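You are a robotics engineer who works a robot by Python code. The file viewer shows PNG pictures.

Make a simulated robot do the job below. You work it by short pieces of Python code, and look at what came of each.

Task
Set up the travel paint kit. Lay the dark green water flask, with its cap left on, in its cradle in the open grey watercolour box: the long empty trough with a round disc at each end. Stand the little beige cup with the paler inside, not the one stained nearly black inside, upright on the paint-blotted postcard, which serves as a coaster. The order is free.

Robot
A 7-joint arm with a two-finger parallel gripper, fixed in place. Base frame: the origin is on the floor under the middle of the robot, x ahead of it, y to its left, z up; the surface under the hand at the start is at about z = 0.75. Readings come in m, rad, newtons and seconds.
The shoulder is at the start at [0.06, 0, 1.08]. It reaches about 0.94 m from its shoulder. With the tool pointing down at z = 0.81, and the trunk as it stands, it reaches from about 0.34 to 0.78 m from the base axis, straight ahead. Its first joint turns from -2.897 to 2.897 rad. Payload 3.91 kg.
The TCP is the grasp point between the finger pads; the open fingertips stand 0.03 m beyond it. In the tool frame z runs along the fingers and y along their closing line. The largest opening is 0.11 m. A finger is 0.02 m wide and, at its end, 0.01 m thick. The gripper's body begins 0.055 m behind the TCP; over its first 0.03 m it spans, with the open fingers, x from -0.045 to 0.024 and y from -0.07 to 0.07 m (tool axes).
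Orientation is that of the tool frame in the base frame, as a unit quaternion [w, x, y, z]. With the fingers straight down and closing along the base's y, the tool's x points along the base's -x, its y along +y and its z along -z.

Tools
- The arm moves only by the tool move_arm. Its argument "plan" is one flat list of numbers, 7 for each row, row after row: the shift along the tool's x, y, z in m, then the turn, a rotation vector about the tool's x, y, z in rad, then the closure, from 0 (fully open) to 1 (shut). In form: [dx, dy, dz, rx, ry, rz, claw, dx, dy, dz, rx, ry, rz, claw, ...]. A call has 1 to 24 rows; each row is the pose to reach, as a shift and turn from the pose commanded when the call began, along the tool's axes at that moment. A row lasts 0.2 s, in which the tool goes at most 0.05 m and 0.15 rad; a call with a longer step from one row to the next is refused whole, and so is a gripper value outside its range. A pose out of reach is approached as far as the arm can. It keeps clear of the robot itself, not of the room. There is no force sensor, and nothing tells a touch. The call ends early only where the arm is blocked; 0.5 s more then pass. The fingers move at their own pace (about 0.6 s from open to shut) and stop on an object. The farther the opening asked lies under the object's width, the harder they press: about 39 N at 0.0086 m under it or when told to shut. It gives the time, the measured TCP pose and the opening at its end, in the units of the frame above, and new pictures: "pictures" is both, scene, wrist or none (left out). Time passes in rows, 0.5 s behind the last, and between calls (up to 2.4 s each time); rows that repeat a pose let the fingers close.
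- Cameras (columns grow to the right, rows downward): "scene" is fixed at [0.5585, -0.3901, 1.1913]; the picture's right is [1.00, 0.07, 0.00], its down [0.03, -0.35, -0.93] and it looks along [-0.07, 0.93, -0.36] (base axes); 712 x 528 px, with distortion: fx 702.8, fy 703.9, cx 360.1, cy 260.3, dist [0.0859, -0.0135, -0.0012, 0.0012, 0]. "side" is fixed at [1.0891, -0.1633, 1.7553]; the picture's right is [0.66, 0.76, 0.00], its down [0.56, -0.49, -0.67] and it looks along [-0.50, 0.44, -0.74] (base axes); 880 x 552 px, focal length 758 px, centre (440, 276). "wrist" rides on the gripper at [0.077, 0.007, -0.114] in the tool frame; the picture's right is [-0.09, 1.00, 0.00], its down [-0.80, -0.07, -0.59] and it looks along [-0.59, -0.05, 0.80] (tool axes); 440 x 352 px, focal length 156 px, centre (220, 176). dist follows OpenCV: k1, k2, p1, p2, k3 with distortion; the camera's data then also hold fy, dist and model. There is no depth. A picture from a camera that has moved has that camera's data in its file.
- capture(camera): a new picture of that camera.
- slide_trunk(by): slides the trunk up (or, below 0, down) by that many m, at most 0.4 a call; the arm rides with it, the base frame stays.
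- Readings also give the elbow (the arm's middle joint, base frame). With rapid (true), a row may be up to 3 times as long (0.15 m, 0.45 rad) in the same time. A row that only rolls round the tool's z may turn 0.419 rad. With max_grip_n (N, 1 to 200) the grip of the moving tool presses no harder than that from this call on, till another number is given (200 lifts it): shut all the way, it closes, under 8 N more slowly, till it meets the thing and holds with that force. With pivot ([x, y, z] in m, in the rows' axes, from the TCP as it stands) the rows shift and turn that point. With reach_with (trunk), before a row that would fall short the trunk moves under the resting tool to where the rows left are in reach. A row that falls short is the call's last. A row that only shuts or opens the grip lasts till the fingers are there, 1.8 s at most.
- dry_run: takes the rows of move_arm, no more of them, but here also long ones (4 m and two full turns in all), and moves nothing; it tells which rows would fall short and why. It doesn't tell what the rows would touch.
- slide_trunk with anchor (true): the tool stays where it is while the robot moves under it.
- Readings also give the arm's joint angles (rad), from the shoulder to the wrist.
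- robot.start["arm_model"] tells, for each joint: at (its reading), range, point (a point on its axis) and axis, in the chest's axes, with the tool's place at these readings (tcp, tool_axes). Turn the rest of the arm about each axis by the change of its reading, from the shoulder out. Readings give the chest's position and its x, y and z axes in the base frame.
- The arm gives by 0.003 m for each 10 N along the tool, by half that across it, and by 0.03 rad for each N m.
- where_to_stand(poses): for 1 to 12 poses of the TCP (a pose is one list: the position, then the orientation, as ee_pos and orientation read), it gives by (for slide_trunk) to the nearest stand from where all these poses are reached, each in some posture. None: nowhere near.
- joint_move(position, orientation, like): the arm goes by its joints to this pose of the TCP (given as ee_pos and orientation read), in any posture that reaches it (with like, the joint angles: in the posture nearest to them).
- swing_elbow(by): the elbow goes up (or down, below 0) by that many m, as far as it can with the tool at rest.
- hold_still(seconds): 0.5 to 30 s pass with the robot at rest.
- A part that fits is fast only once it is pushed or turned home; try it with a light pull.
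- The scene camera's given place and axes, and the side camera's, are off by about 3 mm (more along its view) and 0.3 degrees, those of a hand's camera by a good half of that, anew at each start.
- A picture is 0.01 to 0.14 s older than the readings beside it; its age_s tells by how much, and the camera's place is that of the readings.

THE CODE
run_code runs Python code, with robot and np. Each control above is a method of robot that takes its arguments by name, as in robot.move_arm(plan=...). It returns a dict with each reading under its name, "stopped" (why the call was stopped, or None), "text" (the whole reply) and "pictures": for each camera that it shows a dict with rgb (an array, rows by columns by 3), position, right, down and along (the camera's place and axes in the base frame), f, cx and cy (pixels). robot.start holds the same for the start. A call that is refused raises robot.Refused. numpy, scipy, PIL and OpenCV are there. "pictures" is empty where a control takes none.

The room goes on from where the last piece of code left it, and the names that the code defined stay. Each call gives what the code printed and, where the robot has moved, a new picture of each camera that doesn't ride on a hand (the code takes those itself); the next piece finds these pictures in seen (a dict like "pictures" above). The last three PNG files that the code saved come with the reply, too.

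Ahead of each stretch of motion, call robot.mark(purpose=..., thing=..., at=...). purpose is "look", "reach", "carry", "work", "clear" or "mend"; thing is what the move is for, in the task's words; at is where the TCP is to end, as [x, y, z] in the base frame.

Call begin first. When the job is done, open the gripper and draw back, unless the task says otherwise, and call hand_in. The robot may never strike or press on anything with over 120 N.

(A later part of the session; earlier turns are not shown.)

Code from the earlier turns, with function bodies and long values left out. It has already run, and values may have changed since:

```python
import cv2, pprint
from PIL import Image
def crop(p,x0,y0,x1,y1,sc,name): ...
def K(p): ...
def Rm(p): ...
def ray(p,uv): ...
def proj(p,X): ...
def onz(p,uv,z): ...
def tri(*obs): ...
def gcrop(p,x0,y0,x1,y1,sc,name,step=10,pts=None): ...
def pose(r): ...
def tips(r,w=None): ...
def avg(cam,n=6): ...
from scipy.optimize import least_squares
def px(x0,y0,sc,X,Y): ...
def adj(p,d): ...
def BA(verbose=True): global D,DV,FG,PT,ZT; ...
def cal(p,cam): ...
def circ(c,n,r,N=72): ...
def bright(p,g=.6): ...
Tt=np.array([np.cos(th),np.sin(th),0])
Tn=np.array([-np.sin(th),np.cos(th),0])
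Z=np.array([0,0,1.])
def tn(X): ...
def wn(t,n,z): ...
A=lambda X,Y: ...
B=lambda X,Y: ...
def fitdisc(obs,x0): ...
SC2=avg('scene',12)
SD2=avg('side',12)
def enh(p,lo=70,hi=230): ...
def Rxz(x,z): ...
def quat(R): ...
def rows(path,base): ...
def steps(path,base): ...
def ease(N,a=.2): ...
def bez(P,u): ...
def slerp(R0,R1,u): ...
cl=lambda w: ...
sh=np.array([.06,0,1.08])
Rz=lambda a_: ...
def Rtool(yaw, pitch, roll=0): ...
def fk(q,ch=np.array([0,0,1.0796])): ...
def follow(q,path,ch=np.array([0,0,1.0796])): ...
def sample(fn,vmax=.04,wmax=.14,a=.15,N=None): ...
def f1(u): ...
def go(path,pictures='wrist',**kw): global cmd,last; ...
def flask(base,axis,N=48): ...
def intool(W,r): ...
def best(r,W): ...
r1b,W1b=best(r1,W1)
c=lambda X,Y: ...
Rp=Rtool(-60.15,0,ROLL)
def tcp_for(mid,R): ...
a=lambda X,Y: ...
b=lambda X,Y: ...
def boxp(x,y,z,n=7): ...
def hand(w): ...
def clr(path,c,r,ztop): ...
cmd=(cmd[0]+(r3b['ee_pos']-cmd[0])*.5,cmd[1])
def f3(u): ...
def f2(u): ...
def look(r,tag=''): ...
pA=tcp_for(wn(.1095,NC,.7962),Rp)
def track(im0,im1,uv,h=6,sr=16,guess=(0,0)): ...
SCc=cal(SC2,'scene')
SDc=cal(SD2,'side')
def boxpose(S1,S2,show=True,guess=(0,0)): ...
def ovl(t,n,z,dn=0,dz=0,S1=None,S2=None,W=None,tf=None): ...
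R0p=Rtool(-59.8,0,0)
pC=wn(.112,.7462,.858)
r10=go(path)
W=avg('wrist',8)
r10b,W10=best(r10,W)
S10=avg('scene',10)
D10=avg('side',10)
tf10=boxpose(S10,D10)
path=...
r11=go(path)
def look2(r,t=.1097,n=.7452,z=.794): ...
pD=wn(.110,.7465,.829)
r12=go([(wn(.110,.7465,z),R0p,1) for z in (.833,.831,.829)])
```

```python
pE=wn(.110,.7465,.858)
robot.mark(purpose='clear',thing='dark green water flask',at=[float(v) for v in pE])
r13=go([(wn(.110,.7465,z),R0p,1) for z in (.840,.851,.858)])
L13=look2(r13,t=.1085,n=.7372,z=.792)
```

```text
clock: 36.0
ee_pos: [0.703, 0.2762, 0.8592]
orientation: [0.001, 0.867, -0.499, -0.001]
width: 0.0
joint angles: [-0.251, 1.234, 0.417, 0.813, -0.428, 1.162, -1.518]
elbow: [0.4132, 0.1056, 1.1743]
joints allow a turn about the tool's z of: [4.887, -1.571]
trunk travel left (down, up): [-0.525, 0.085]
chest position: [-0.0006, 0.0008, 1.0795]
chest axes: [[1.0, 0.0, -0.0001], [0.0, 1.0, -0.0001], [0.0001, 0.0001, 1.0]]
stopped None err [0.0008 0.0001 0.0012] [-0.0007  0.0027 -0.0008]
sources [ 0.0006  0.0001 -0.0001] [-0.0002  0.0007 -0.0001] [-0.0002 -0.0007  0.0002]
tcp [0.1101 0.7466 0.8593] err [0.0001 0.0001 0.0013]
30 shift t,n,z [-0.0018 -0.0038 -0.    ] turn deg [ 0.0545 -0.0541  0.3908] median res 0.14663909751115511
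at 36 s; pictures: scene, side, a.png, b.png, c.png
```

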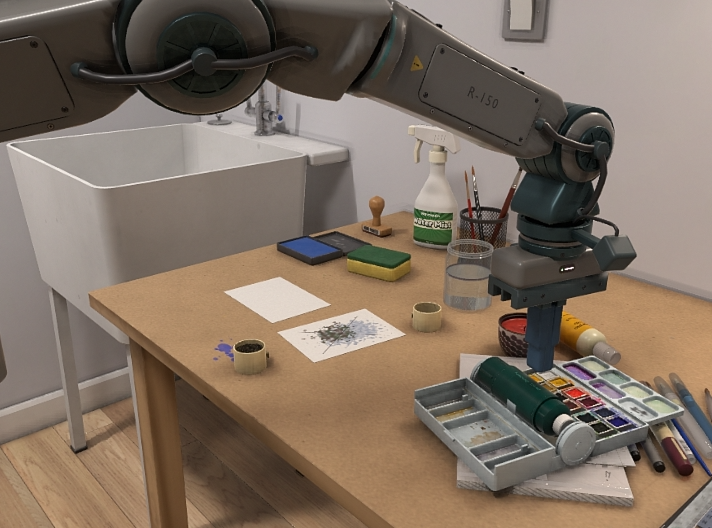

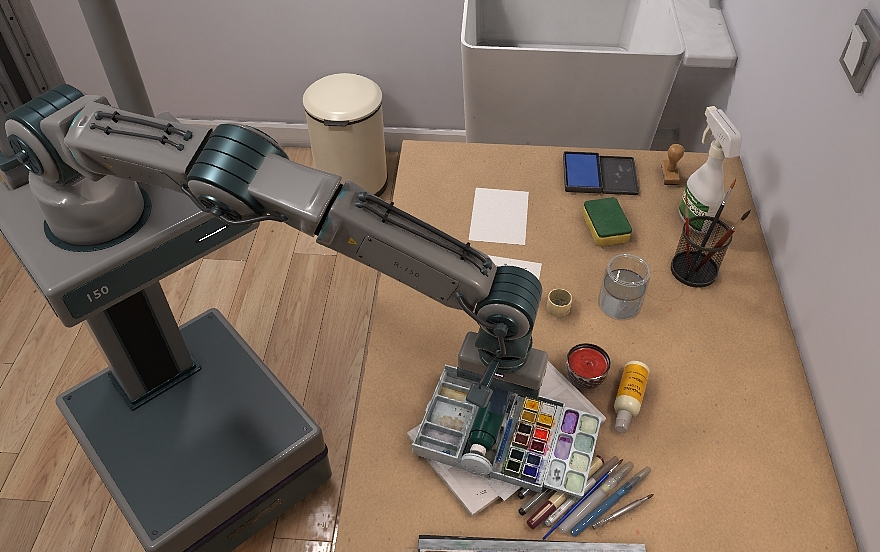

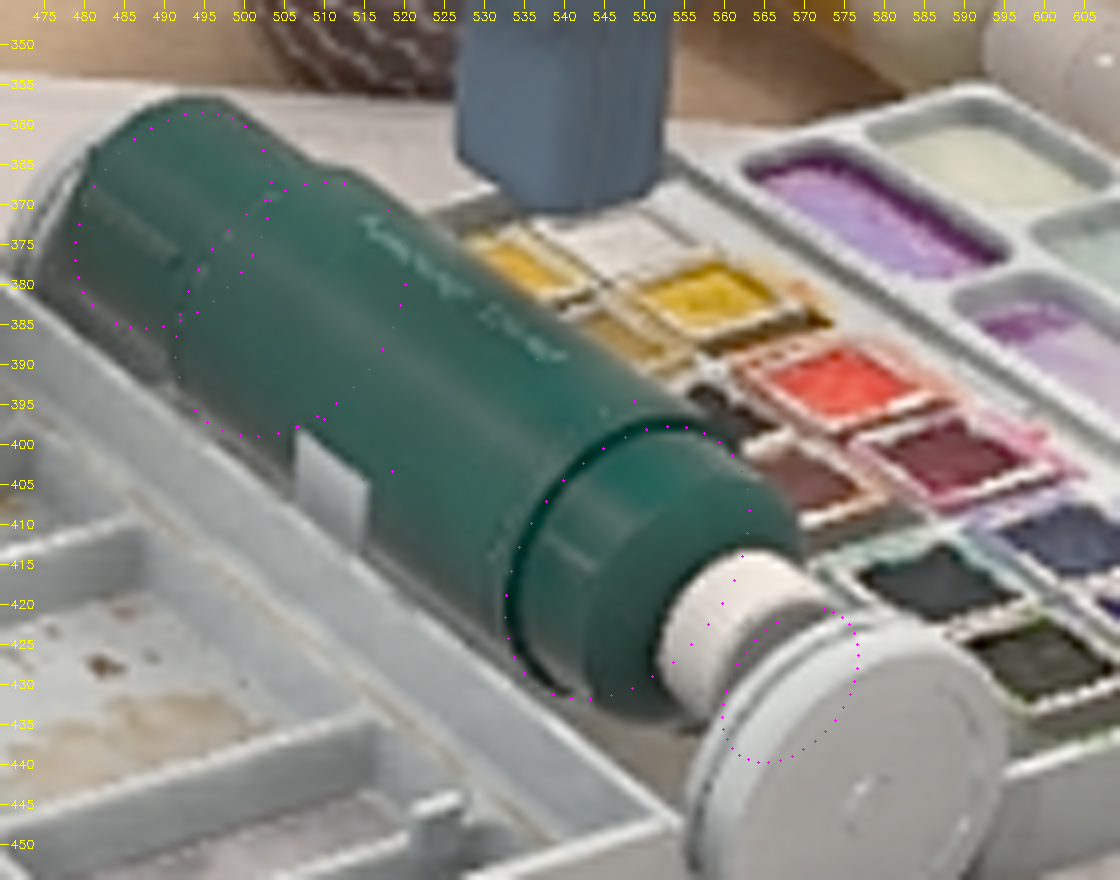

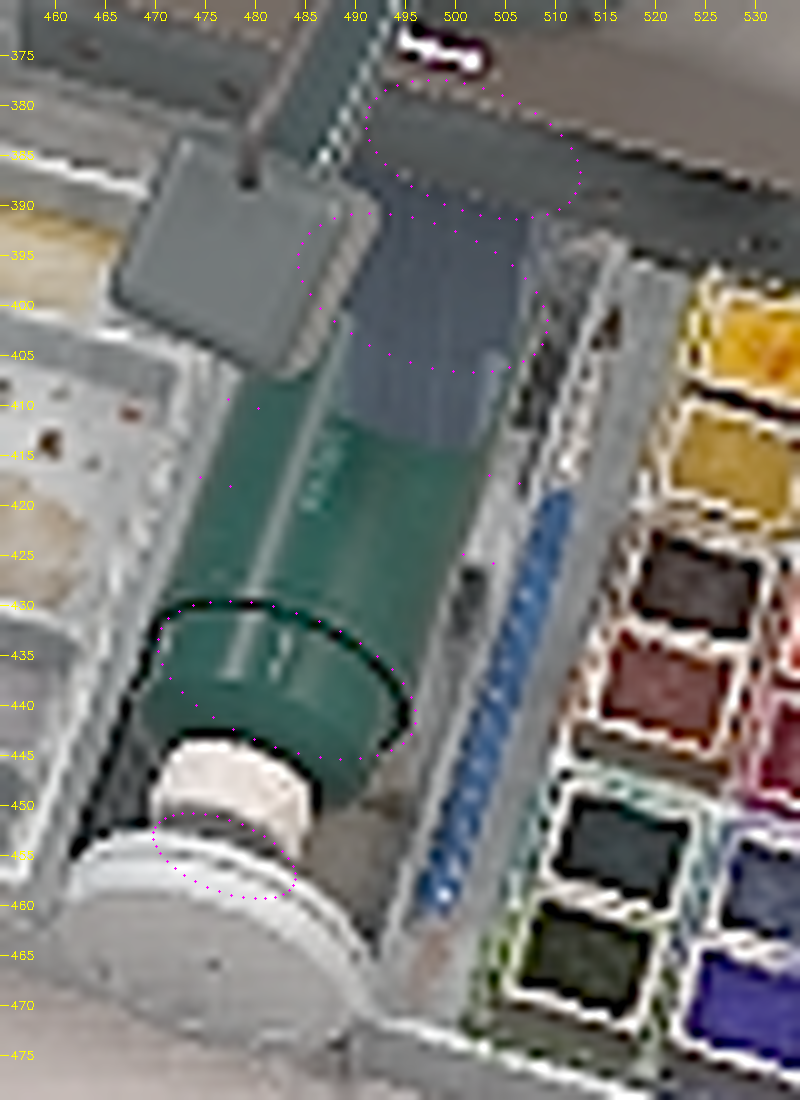

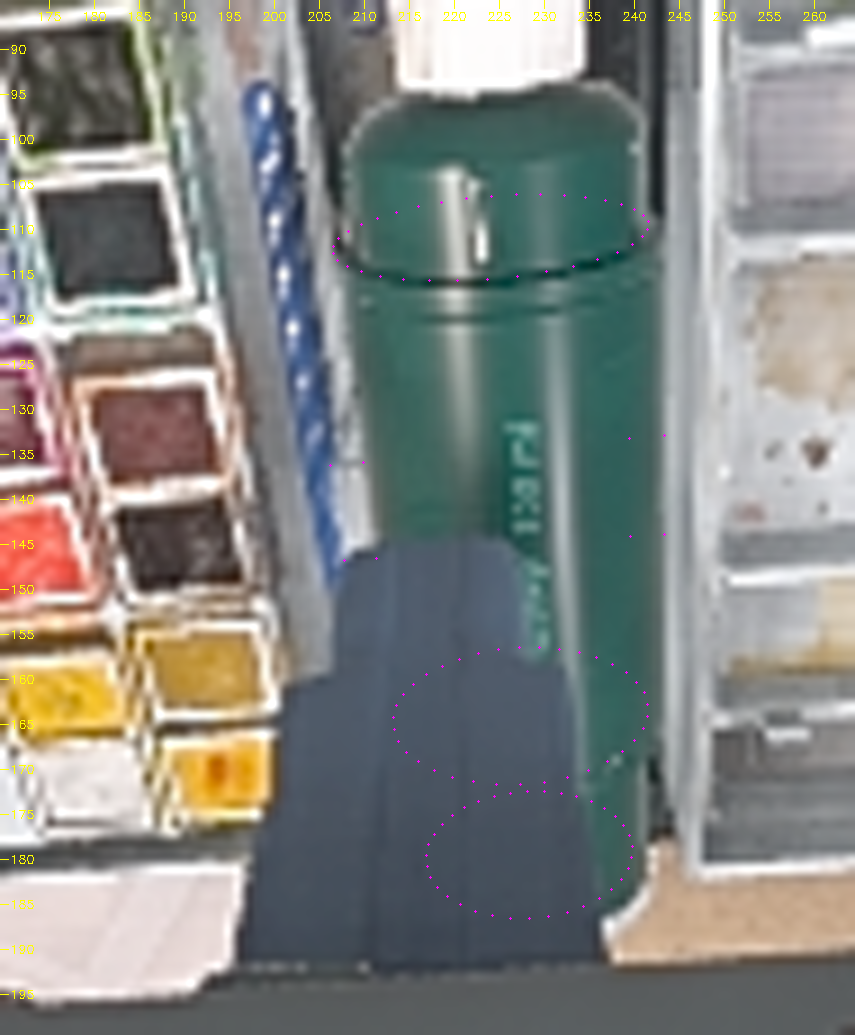

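```python
S13,D13=L13[2],L13[3]
gcrop(SD2,555,335,665,440,9,'a.png',step=5)
gcrop(D13,555,335,665,440,9,'b.png',step=5)
Image.fromarray(np.vstack([cv2.resize(p['rgb'][300:375,490:635],None,fx=8,fy=8,interpolation=cv2.INTER_CUBIC) for p in (SC2,S13)])).save('c.png')
```

```text
at 36 s; pictures: a.png, b.png, c.png
```

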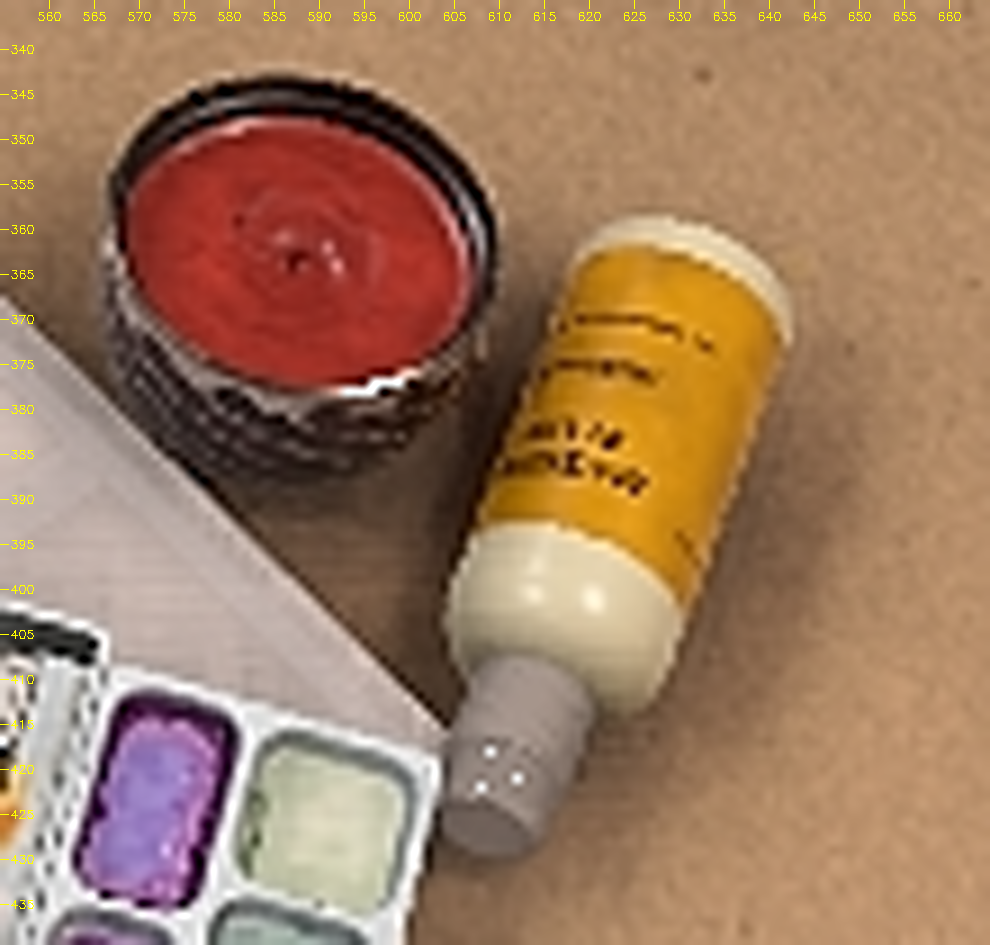

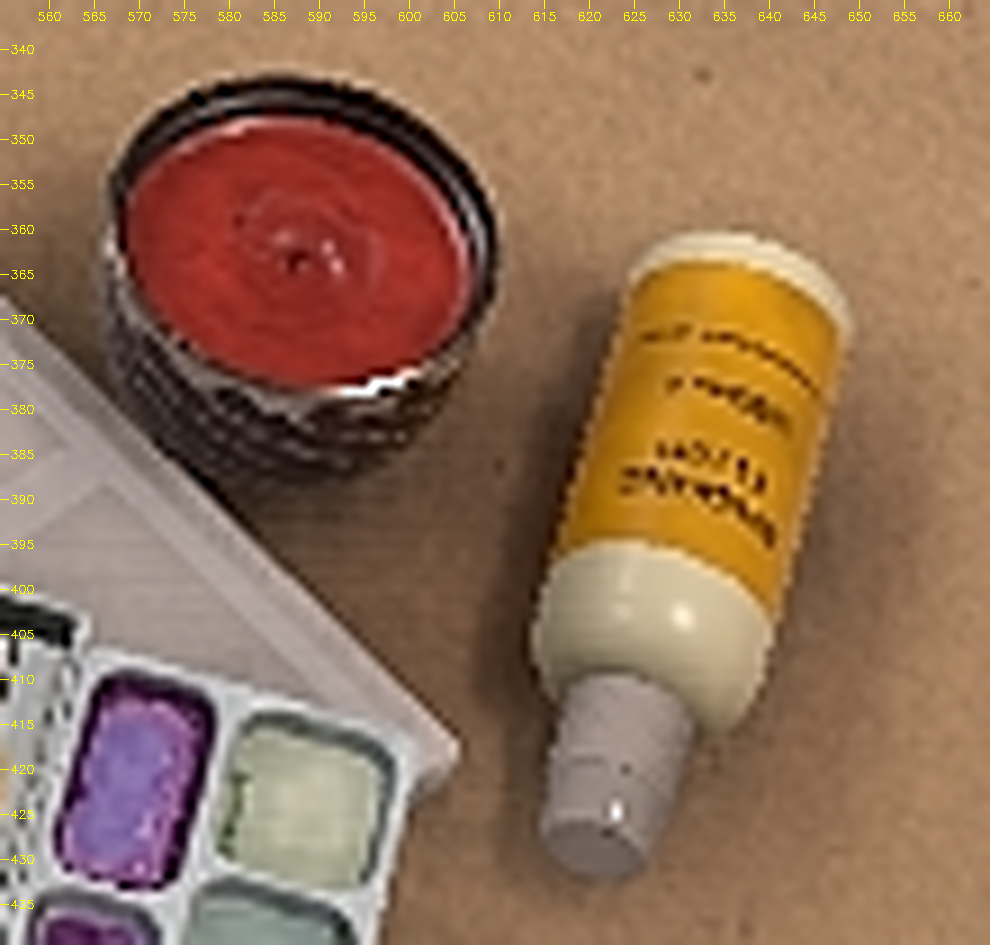

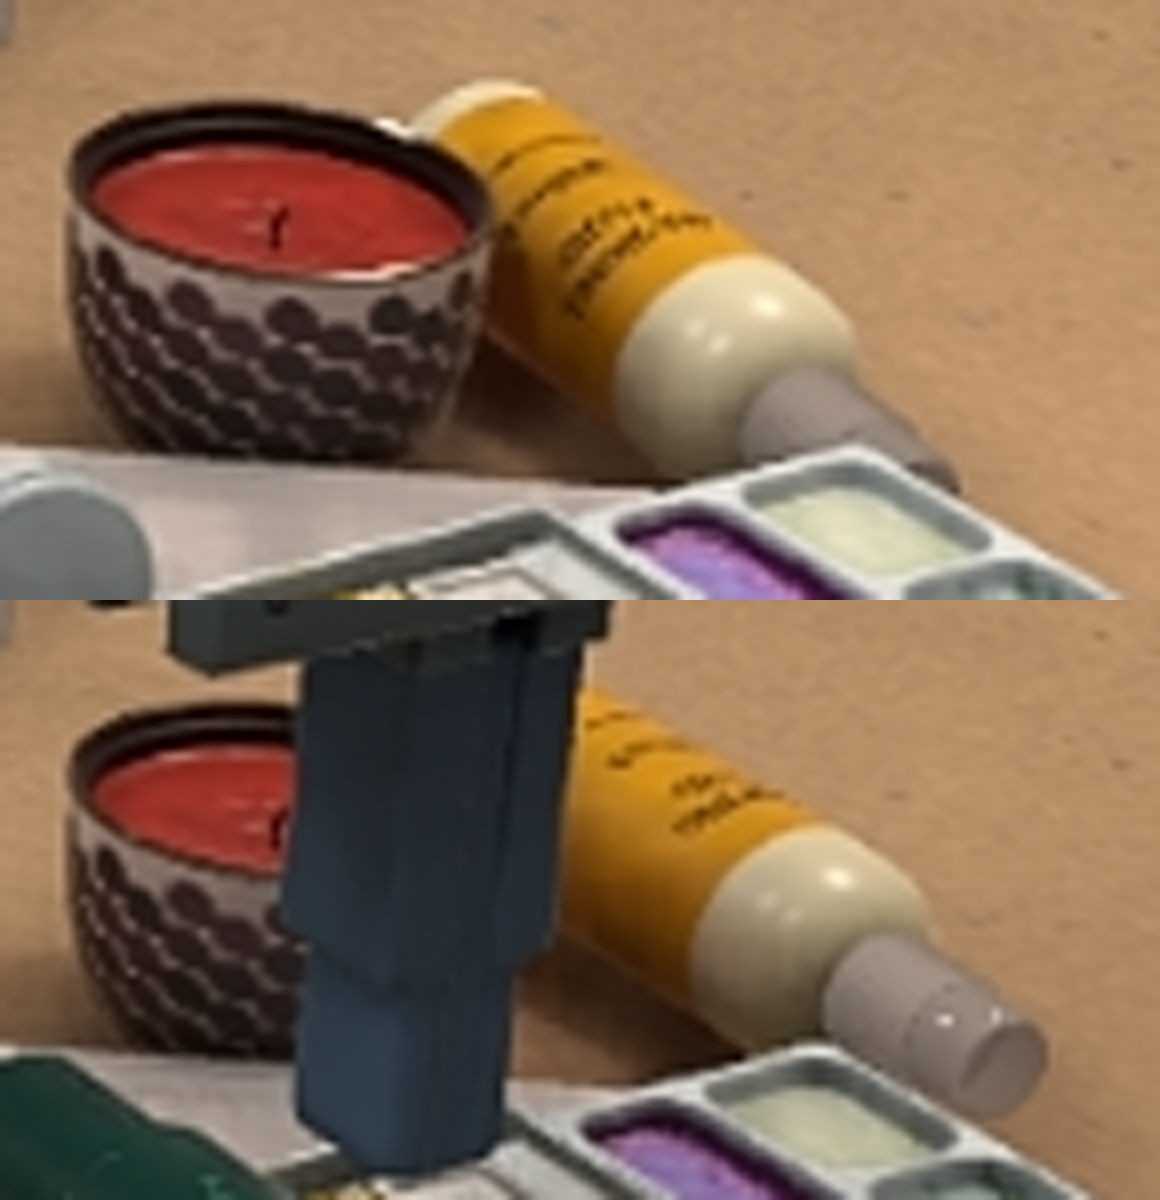

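```python
a=lambda X,Y:px(555,335,9,X,Y); c=lambda X,Y:px(490,300,8,X,Y)
print('cap end now',tn(tri((SDc,a(594,848)),(SCc,c(1003,468)))[0]))
print('candle rim',tn(tri((SDc,a(303,236)),(SCc,c(281,190)))[0]), np.linalg.norm(onz(SDc,a(108,225),.8)-onz(SDc,a(497,250),.8))/2)
def bottle(sil):
    # silhouette points of the label part -> axis n(t) and radius, lying on the table
    def res(x):
        p0=wn(-.03,x[0],ZT+x[2]); d=wn(1,x[1],0); d/=np.linalg.norm(d); r=[]
        for P,uv in sil:
            o,v=ray(P,uv); m=np.cross(v,d); r.append(abs((o-p0)@m)/np.linalg.norm(m)-x[2])
        return np.array(r)*1000
    so=least_squares(res,[.92,0,.02],x_scale=.001); return so.x,so.fun.round(1)
b0=bottle([(SDc,a(*q)) for q in[(571,275),(475,520),(785,352),(688,597)]]+[(SCc,c(560,102)),(SCc,c(750,250))]); print(b0)
b1=bottle([(SDc,a(*q)) for q in[(630,288),(553,545),(845,352),(774,610)]]+[(SCc,c(600,98)),(SCc,c(805,222))]); print(b1)
def ang(x,P,uv):
    o,v=ray(P,uv); p0=wn(-.03,x[0],ZT+x[2]); d=wn(1,x[1],0); d/=np.linalg.norm(d)
    w=(o-p0)-((o-p0)@d)*d; u=v-(v@d)*d; A_=u@u;B_=w@u;C_=w@w-x[2]**2; k=(-B_-np.sqrt(max(0,B_*B_-A_*C_)))/A_
    q=w+k*u; return round(np.degrees(np.arctan2(q@Tn,q[2])),1), round((o+k*v)@Tt,4)
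print('text end before',ang(b0[0],SDc,a(646,488)),ang(b0[0],SDc,a(622,440)),ang(b0[0],SDc,a(657,380)))
print('text end now',ang(b1[0],SDc,a(773,540)),ang(b1[0],SDc,a(768,490)),ang(b1[0],SDc,a(792,425)))
print('label ends',ang(b1[0],SDc,a(745,264)),ang(b1[0],SDc,a(670,547)))
```

```text
cap end now [0.0482 0.922  0.769 ]
candle rim [-0.0398  0.8516  0.7928] 0.03300144630559951
(array([ 0.9123, -0.1338,  0.0186]), array([ 0.8, -0.5,  0.3,  0.3,  0.8, -1.3]))
(array([ 0.9245, -0.0546,  0.0185]), array([ 0.3,  0.2,  0.5,  0.5, -0.3, -0.5]))
text end before (np.float64(20.6), np.float64(-0.0127)) (np.float64(0.3), np.float64(-0.0201)) (np.float64(5.1), np.float64(-0.0342))
text end now (np.float64(56.3), np.float64(-0.0146)) (np.float64(41.6), np.float64(-0.0217)) (np.float64(45.7), np.float64(-0.0369))
label ends (np.float64(-5.1), np.float64(-0.0634)) (np.float64(-1.7), np.float64(-0.0017))
at 36 s; pictures: none, as the robot has not moved
```

```python
rb_=.0187; bd=wn(1,-.0546,0); bd/=np.linalg.norm(bd); bn=np.cross(Z,bd); BC=wn(-.028,.9244,ZT+rb_)
Rb=Rtool(-153.3,-52); EDGE=np.array([.0097,0,.0297])
def rollpose(phi,rho,phi0=14):
    f=np.radians(phi); cen=BC-bn*rb_*np.radians(phi0-phi)
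    return cen+rho*(np.sin(f)*bn+np.cos(f)*Z)-Rb@EDGE
ph=rollpose(14,rb_+.012); c0=cmd
def f4(u):
    v=np.clip(u/.9,0,1); v=v*v*(3-2*v)*.4+.6*v
    R=Rtool(-59.8+(-153.3+59.8)*v,-52*v)
    return bez([c0[0],c0[0]+[-.01,.03,.05],ph+[-.04,-.05,.075],ph+[0,0,.03],ph],u),R,1
path4=sample(f4,vmax=.035,wmax=.135,a=.2); print(len(path4),steps(path4,cmd).max(0))
jar=tri((SCc,(469.5,247)),(SDc,(628,270)))[0]; print('jar top',jar)
def boxclr(path):
    out=[]
    for p,R,k in path:
        H=p+hand(.11*(1-k))@R.T; t_,n_=H@Tt,H@Tn; m=9
        for (t0,t1,n0,n1,zt_) in [(.03,.19,.715,.762,.815),(.03,.19,.64,.90,.79),(-.2,.3,.6,1.1,.762)]:
            m=min(m,np.sqrt(np.maximum(0,np.maximum(t0-t_,t_-t1))**2+np.maximum(0,np.maximum(n0-n_,n_-n1))**2+np.maximum(0,H[:,2]-zt_)**2).min())
        out.append(m)
    return np.array(out)
roll=[(rollpose(f,rb_-.002),Rb,1) for f in (14,8,0,-8,-15,-20)]
allp=path4+roll
print('box',boxclr(allp).round(3)); print('candle',clr(allp,wn(-.04,.8516,0),.034,.795).round(3)); print('jar',clr(allp,jar,.042,jar[2]).round(3)); print('cup',clr(allp,PT['cup'],.022,.78).round(3))
print('wrist',np.array([np.linalg.norm(p-.205*R[:,2]-sh) for p,R,_ in allp]).round(3))
print(follow(r13['joint angles'],allp)[::4].round(2))
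print(robot.dry_run(plan=rows(path4+roll[::5],cmd))['text'])
```

```text
19 [0.016  0.1201]
jar top [0.6579 0.6127 0.8417]
box [0.017 0.024 0.031 0.037 0.04  0.044 0.05  0.058 0.066 0.064 0.062 0.06
 0.058 0.056 0.046 0.038 0.044 0.046 0.036 0.023 0.023 0.023 0.023 0.023
 0.022]
candle [0.135 0.131 0.123 0.113 0.103 0.093 0.085 0.076 0.069 0.061 0.056 0.052
 0.047 0.042 0.04  0.041 0.041 0.038 0.032 0.019 0.018 0.017 0.014 0.009
 0.006]
jar [0.257 0.255 0.252 0.247 0.233 0.216 0.201 0.186 0.172 0.16  0.15  0.142
 0.136 0.122 0.104 0.085 0.071 0.063 0.061 0.061 0.061 0.061 0.062 0.062
 0.063]
cup [0.245 0.24  0.231 0.219 0.207 0.196 0.187 0.18  0.174 0.17  0.166 0.163
 0.152 0.138 0.126 0.115 0.099 0.084 0.08  0.077 0.077 0.078 0.079 0.076
 0.075]
wrist [0.7   0.702 0.706 0.711 0.715 0.717 0.718 0.717 0.715 0.712 0.709 0.706
 0.703 0.702 0.702 0.705 0.708 0.712 0.716 0.715 0.712 0.707 0.702 0.698
 0.695]
[[-0.25  1.23  0.42  0.82 -0.42  1.16 -1.5 ]
 [-0.27  1.28  0.47  0.66 -0.27  1.2  -1.23]
 [-0.29  1.3   0.49  0.66 -0.15  0.96 -0.88]
 [-0.36  1.29  0.39  0.78 -0.09  0.5  -0.48]
 [-0.65  1.37 -0.15  0.74  0.02  0.16  0.16]
 [-0.71  1.45 -0.27  0.7   0.06  0.12  0.28]
 [-0.73  1.38 -0.27  0.86  0.06  0.03  0.28]]
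every row is in reach
at 36 s; pictures: scene, side
```

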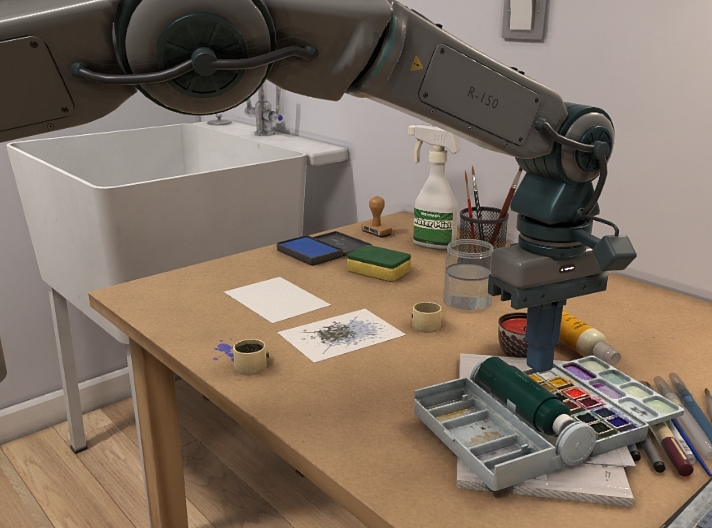

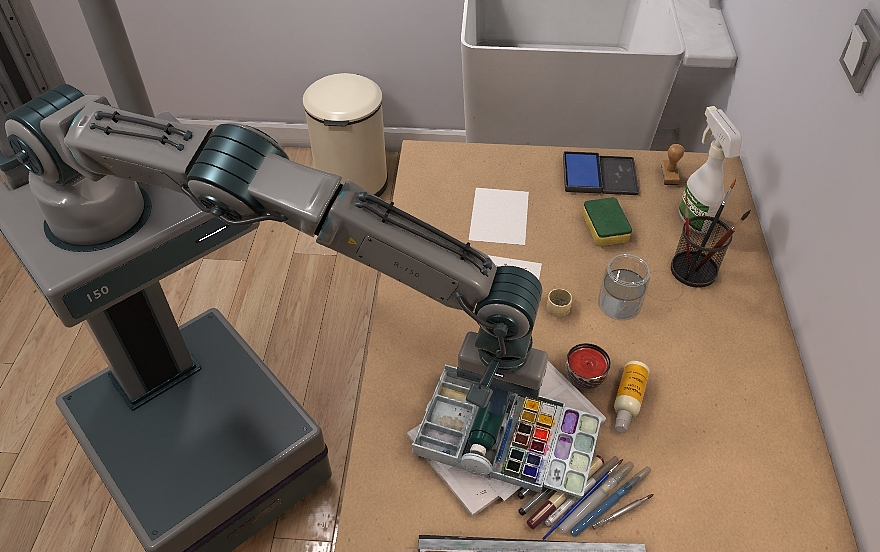

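```python
BC=wn(-.024,.9242,ZT+rb_); Rb=Rtool(-153.3,-52)
ph=rollpose(20,rb_+.012,20); c0=cmd
path4=sample(f4,vmax=.035,wmax=.135,a=.2)
roll=[(rollpose(f,rb_-.002,20),Rb,1) for f in (20,14,7,0,-7,-13)]
allp=path4+roll
print(boxclr(allp).min(),clr(allp,wn(-.04,.8516,0),.034,.795).round(3)[-6:],max(np.linalg.norm(p-.205*R[:,2]-sh) for p,R,_ in allp))
dr=robot.dry_run(plan=rows(path4+roll[::5],cmd))['text']; print(dr); assert 'every row' in dr
robot.mark(purpose='mend',thing='yellow bottle',at=[float(v) for v in roll[0][0]])
r14=go(path4)
def lookb(r,cen):
    W=avg('wrist',4); rb,Wb=best(r,W); S1=avg('scene',6); S2=avg('side',6); p,R=pose(rb)
    print('edge',tn(p+R@EDGE),'err',tn(p-cmd[0]))
    pts=np.vstack([tips(rb)]+[circ(cen+bd*k,bd,rb_,36) for k in(-.04,0,.022)])
    gcrop(bright(S1,.8),490,270,640,380,8,'a.png',pts=proj(cal(S1,'scene'),pts))
    gcrop(bright(S2,.8),555,335,665,440,9,'b.png',pts=proj(cal(S2,'side'),pts))
    gcrop(Wb,130,80,310,205,6,'c.png',pts=proj(cal(Wb,'wrist'),pts))
    return rb,Wb,S1,S2
L14=lookb(r14,BC)
```

```text
0.01733395997354814 [0.019 0.018 0.017 0.017 0.012 0.009] 0.7190814970675841
every row is in reach
clock: 40.3
ee_pos: [0.7841, 0.4775, 0.8222]
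orientation: [0.424, -0.209, 0.875, 0.103]
width: 0.0
joint angles: [-0.681, 1.475, -0.244, 0.602, 0.047, 0.185, 0.264]
elbow: [0.3628, 0.2313, 1.079]
joints allow a turn about the tool's z of: [3.316, -4.014]
trunk travel left (down, up): [-0.525, 0.085]
chest position: [-0.0009, 0.0009, 1.0796]
chest axes: [[1.0, 0.0, 0.0002], [0.0, 1.0, -0.0003], [-0.0002, 0.0003, 1.0]]
stopped None err [ 0.0007 -0.0002 -0.0016] [0.0007 0.0053 0.0044]
sources [ 0.0012 -0.0007  0.0001] [-0.001   0.0016 -0.001 ] [ 0.0002 -0.001   0.0008]
edge [-0.0243  0.9344  0.7961] err [-0.0007 -0.0002 -0.0018]
at 40 s; pictures: scene, side, a.png, b.png, c.png
```

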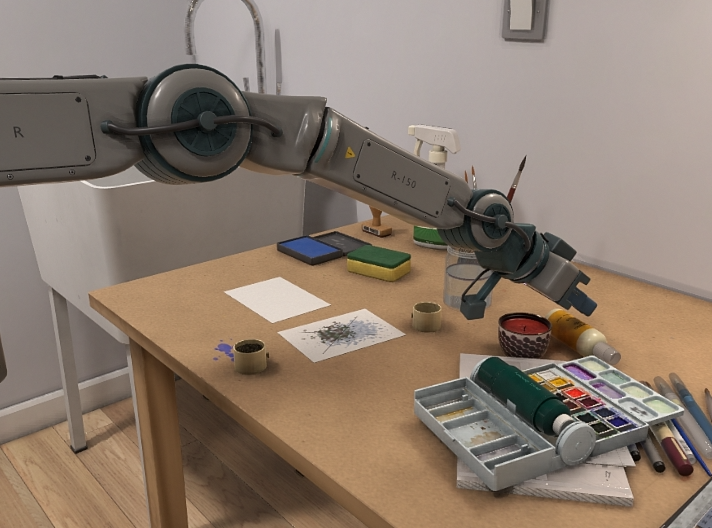

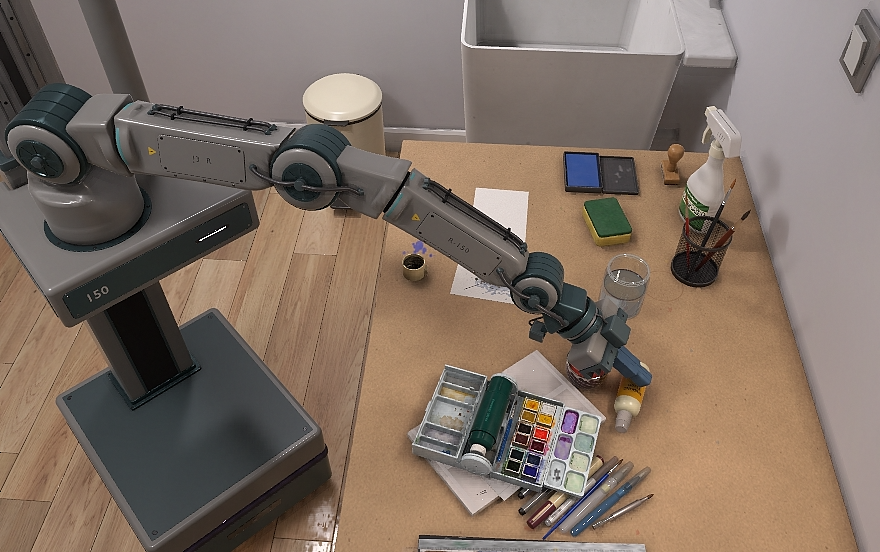

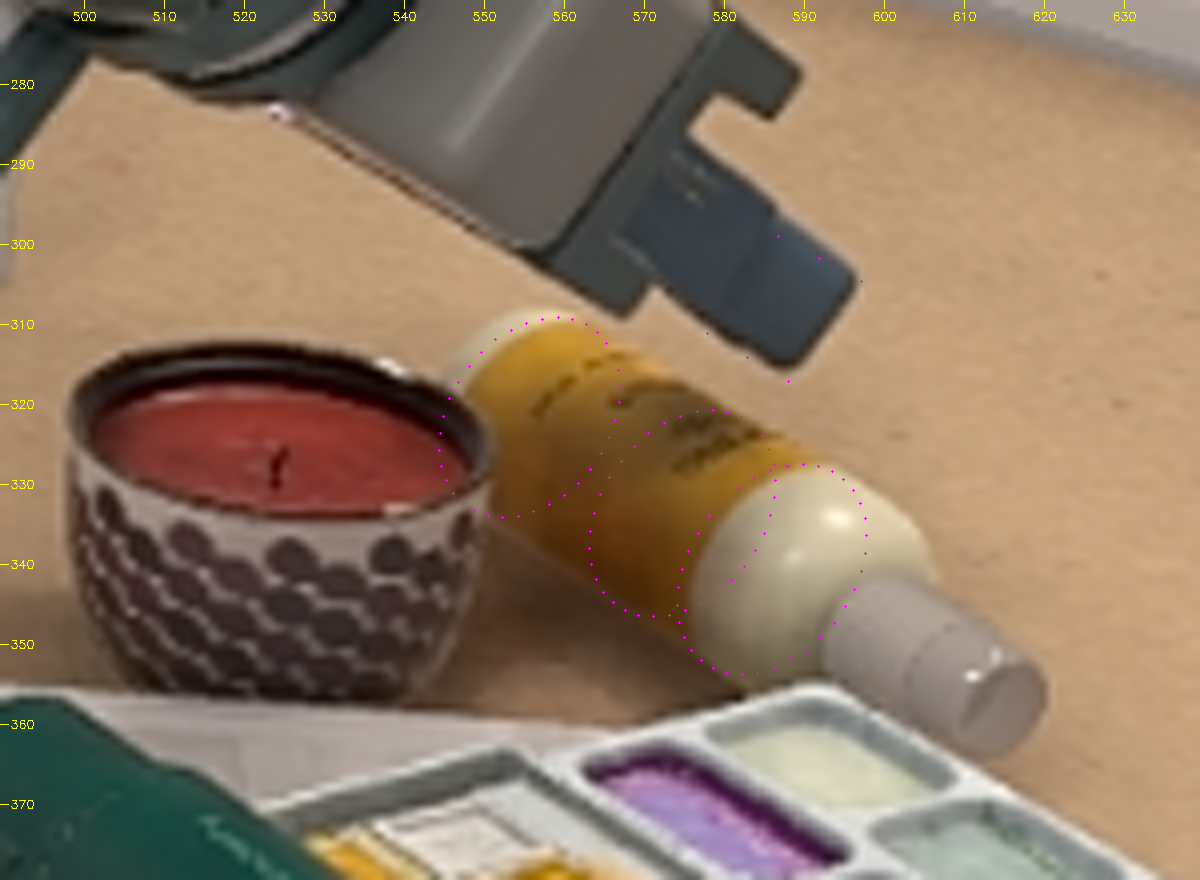

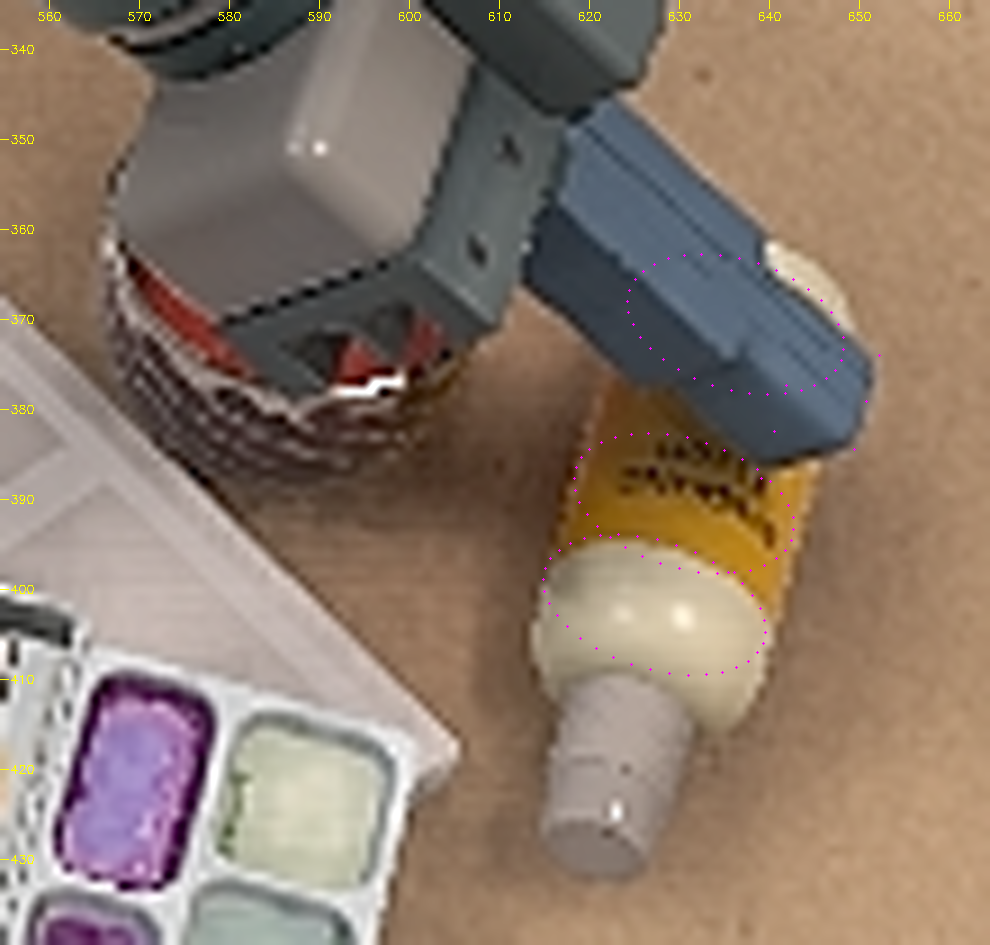

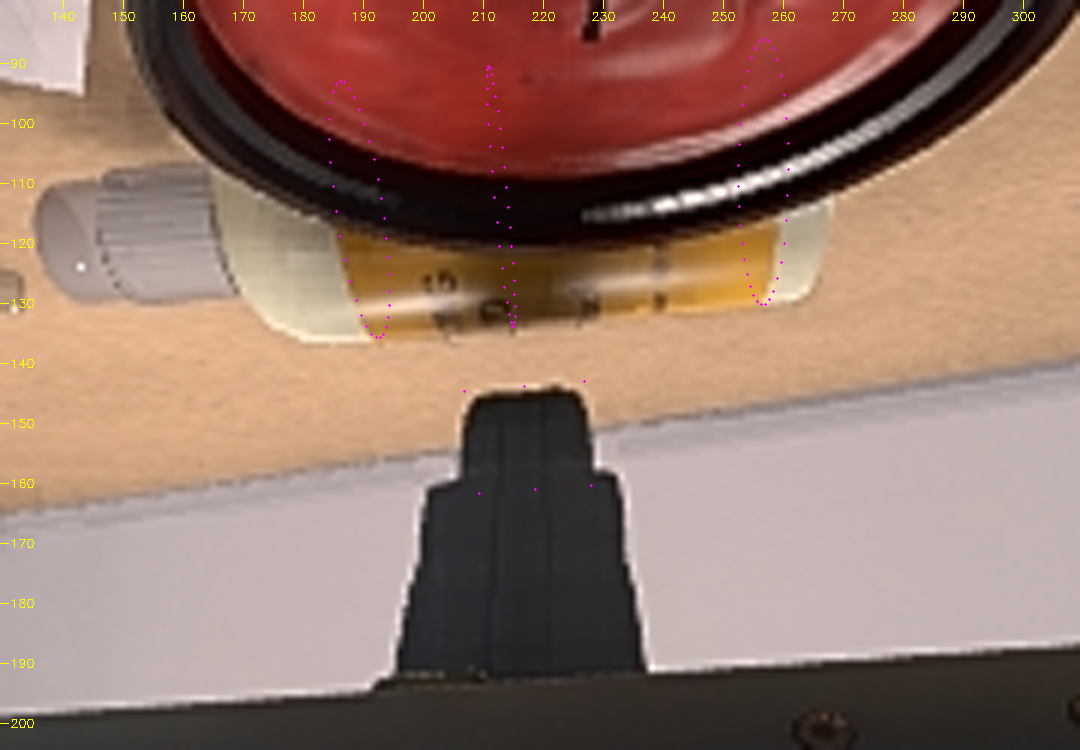

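```python
rho=rb_-.0015
path=[(rollpose(20,rb_+.005,20),Rb,1),(rollpose(20,rb_+.0005,20),Rb,1)]+[(rollpose(f,rho,20),Rb,1) for f in (19,15,9,3,-3,-8,-12,-14)]
pe=path[-1][0]
path+=[(pe+.002*Z,Rb,1),(pe+.008*Z,Rb,1),(pe+.018*Z,Rb,1)]
robot.mark(purpose='mend',thing='yellow bottle',at=[float(v) for v in path[-1][0]])
r15=go(path)
L15=lookb(r15,BC-bn*rb_*np.radians(34))
```

```text
clock: 43.3
ee_pos: [0.763, 0.466, 0.8279]
orientation: [0.424, -0.209, 0.875, 0.103]
width: 0.0
joint angles: [-0.709, 1.349, -0.239, 0.862, 0.042, 0.054, 0.258]
elbow: [0.3544, 0.2398, 1.1274]
joints allow a turn about the tool's z of: [3.84, -4.363]
trunk travel left (down, up): [-0.525, 0.085]
chest position: [-0.0004, 0.001, 1.0795]
chest axes: [[1.0, 0.0, -0.0003], [0.0, 1.0, -0.0003], [0.0003, 0.0003, 1.0]]
stopped None err [ 0.0026 -0.0001 -0.0018] [0.0007 0.0053 0.0044]
sources [ 0.0001 -0.      0.0002] [-0.0003  0.0008  0.0009] [ 0.0002 -0.0006 -0.001 ]
edge [-0.0237  0.911   0.8017] err [ 0.0013  0.0021 -0.002 ]
at 43 s; pictures: scene, side, a.png, b.png, c.png
```

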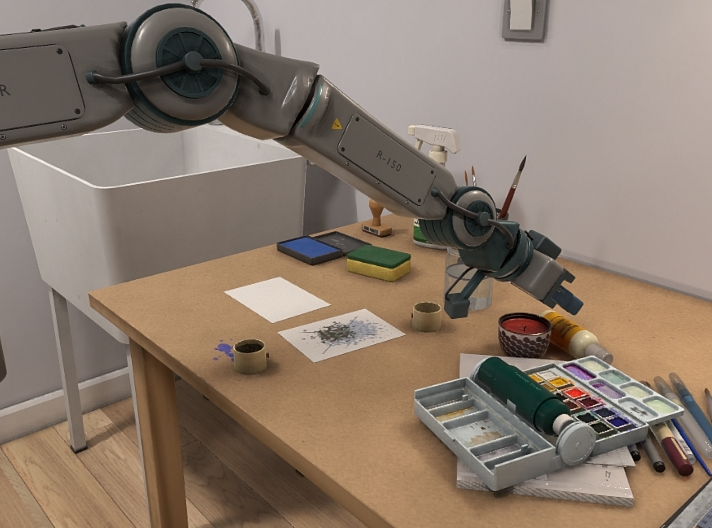

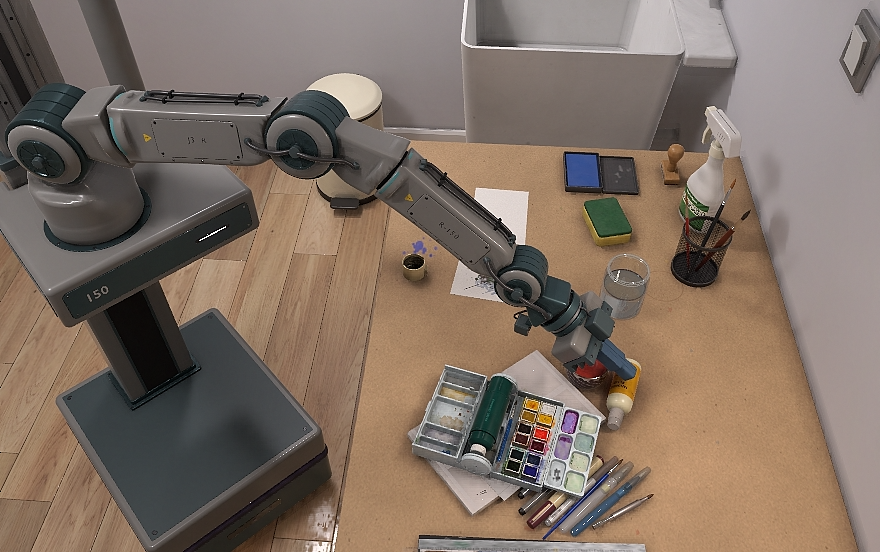

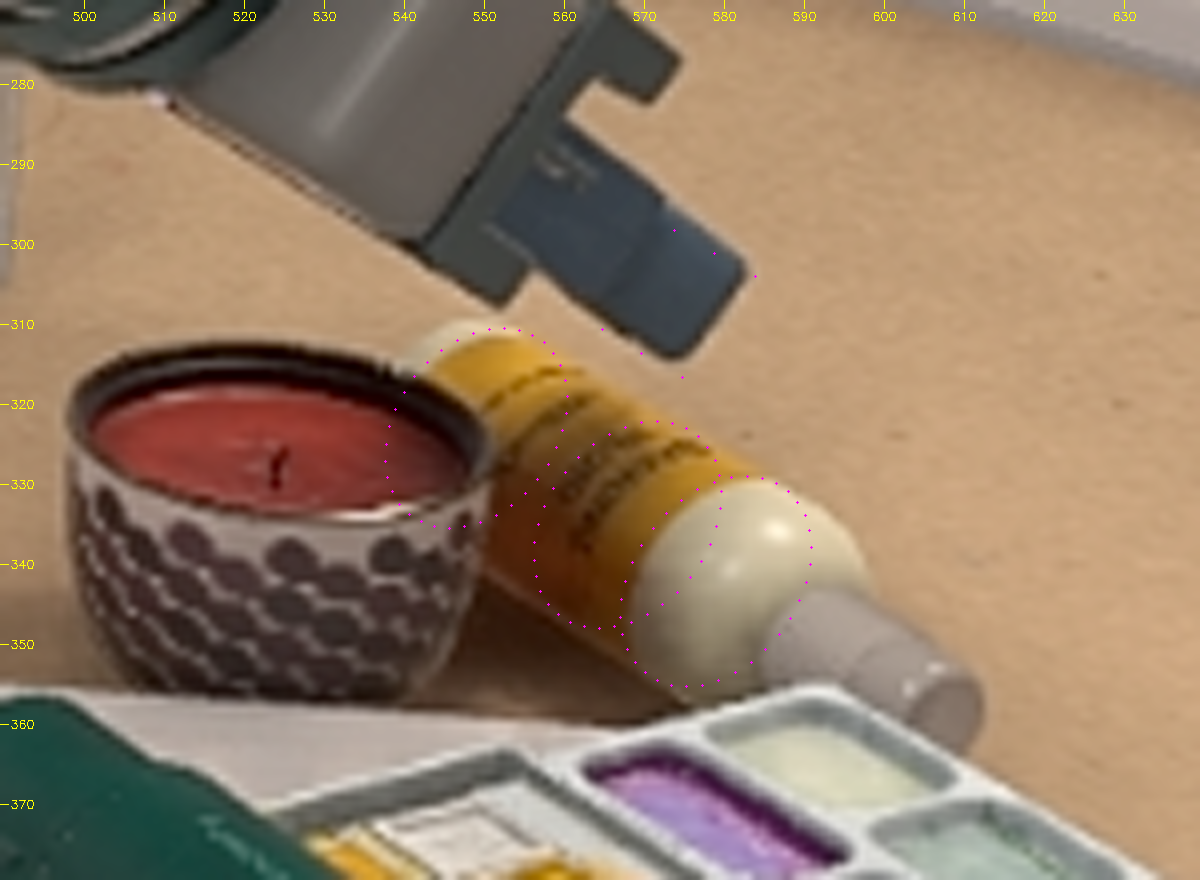

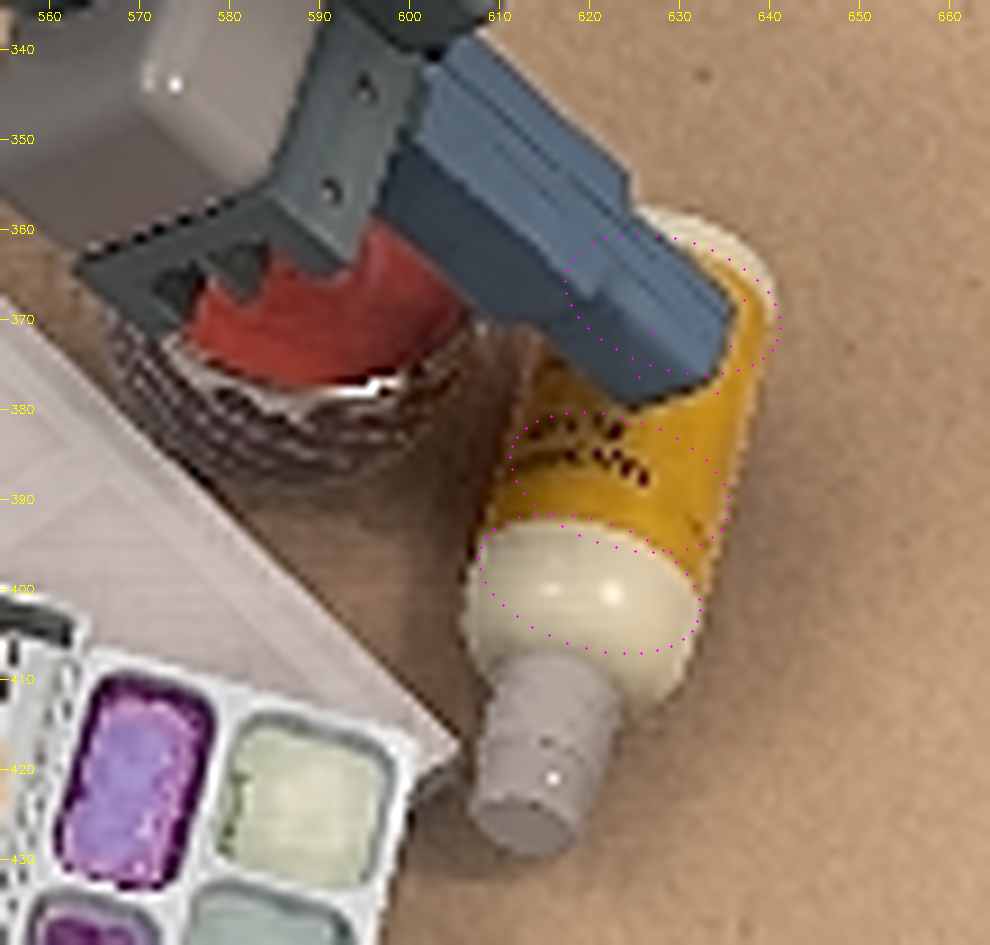

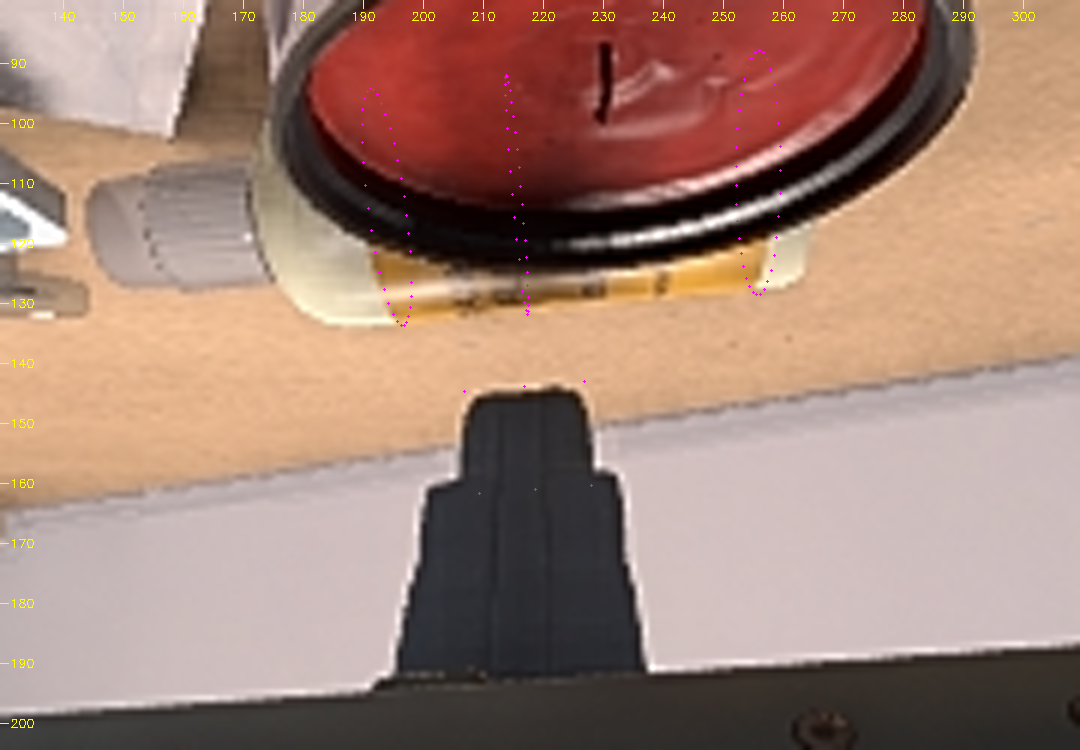

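```python
CUP=PT['cup'].copy(); print(CUP)
W1c=adj(cal(W1b,'wrist'),DV['w1'])
lug,e=tri((SCc,(412.2,315.3)),(W1c,px(95,95,7,138,718))); print(lug,e,np.degrees(np.arctan2(*(lug-CUP)[1::-1])),np.linalg.norm((lug-CUP)[:2]))
CARD=(PT['c1']+PT['c2'])/2; print('card',CARD,np.linalg.norm(PT['c1']-PT['c3']),np.linalg.norm(PT['c2']-PT['c3']))
pts=np.vstack([circ(CUP,Z,.0188,40),circ([CUP[0],CUP[1],ZT],Z,.0188,40),lug])
gcrop(L15[2],400,290,455,340,16,'a.png',step=5,pts=proj(SCc,pts))
gcrop(SD2,538,280,580,322,18,'b.png',step=5,pts=proj(SDc,pts))
gcrop(SD2,395,245,437,287,18,'c.png',step=5)
```

```text
[0.5939 0.5294 0.7792]
[0.5755 0.5437 0.762 ] [0.0027, 0.0027] 141.96557157897465 0.02328815913430435
card [0.4742 0.498  0.7504] 0.14810028866092514 0.10632881447850645
at 43 s; pictures: a.png, b.png, c.png
```

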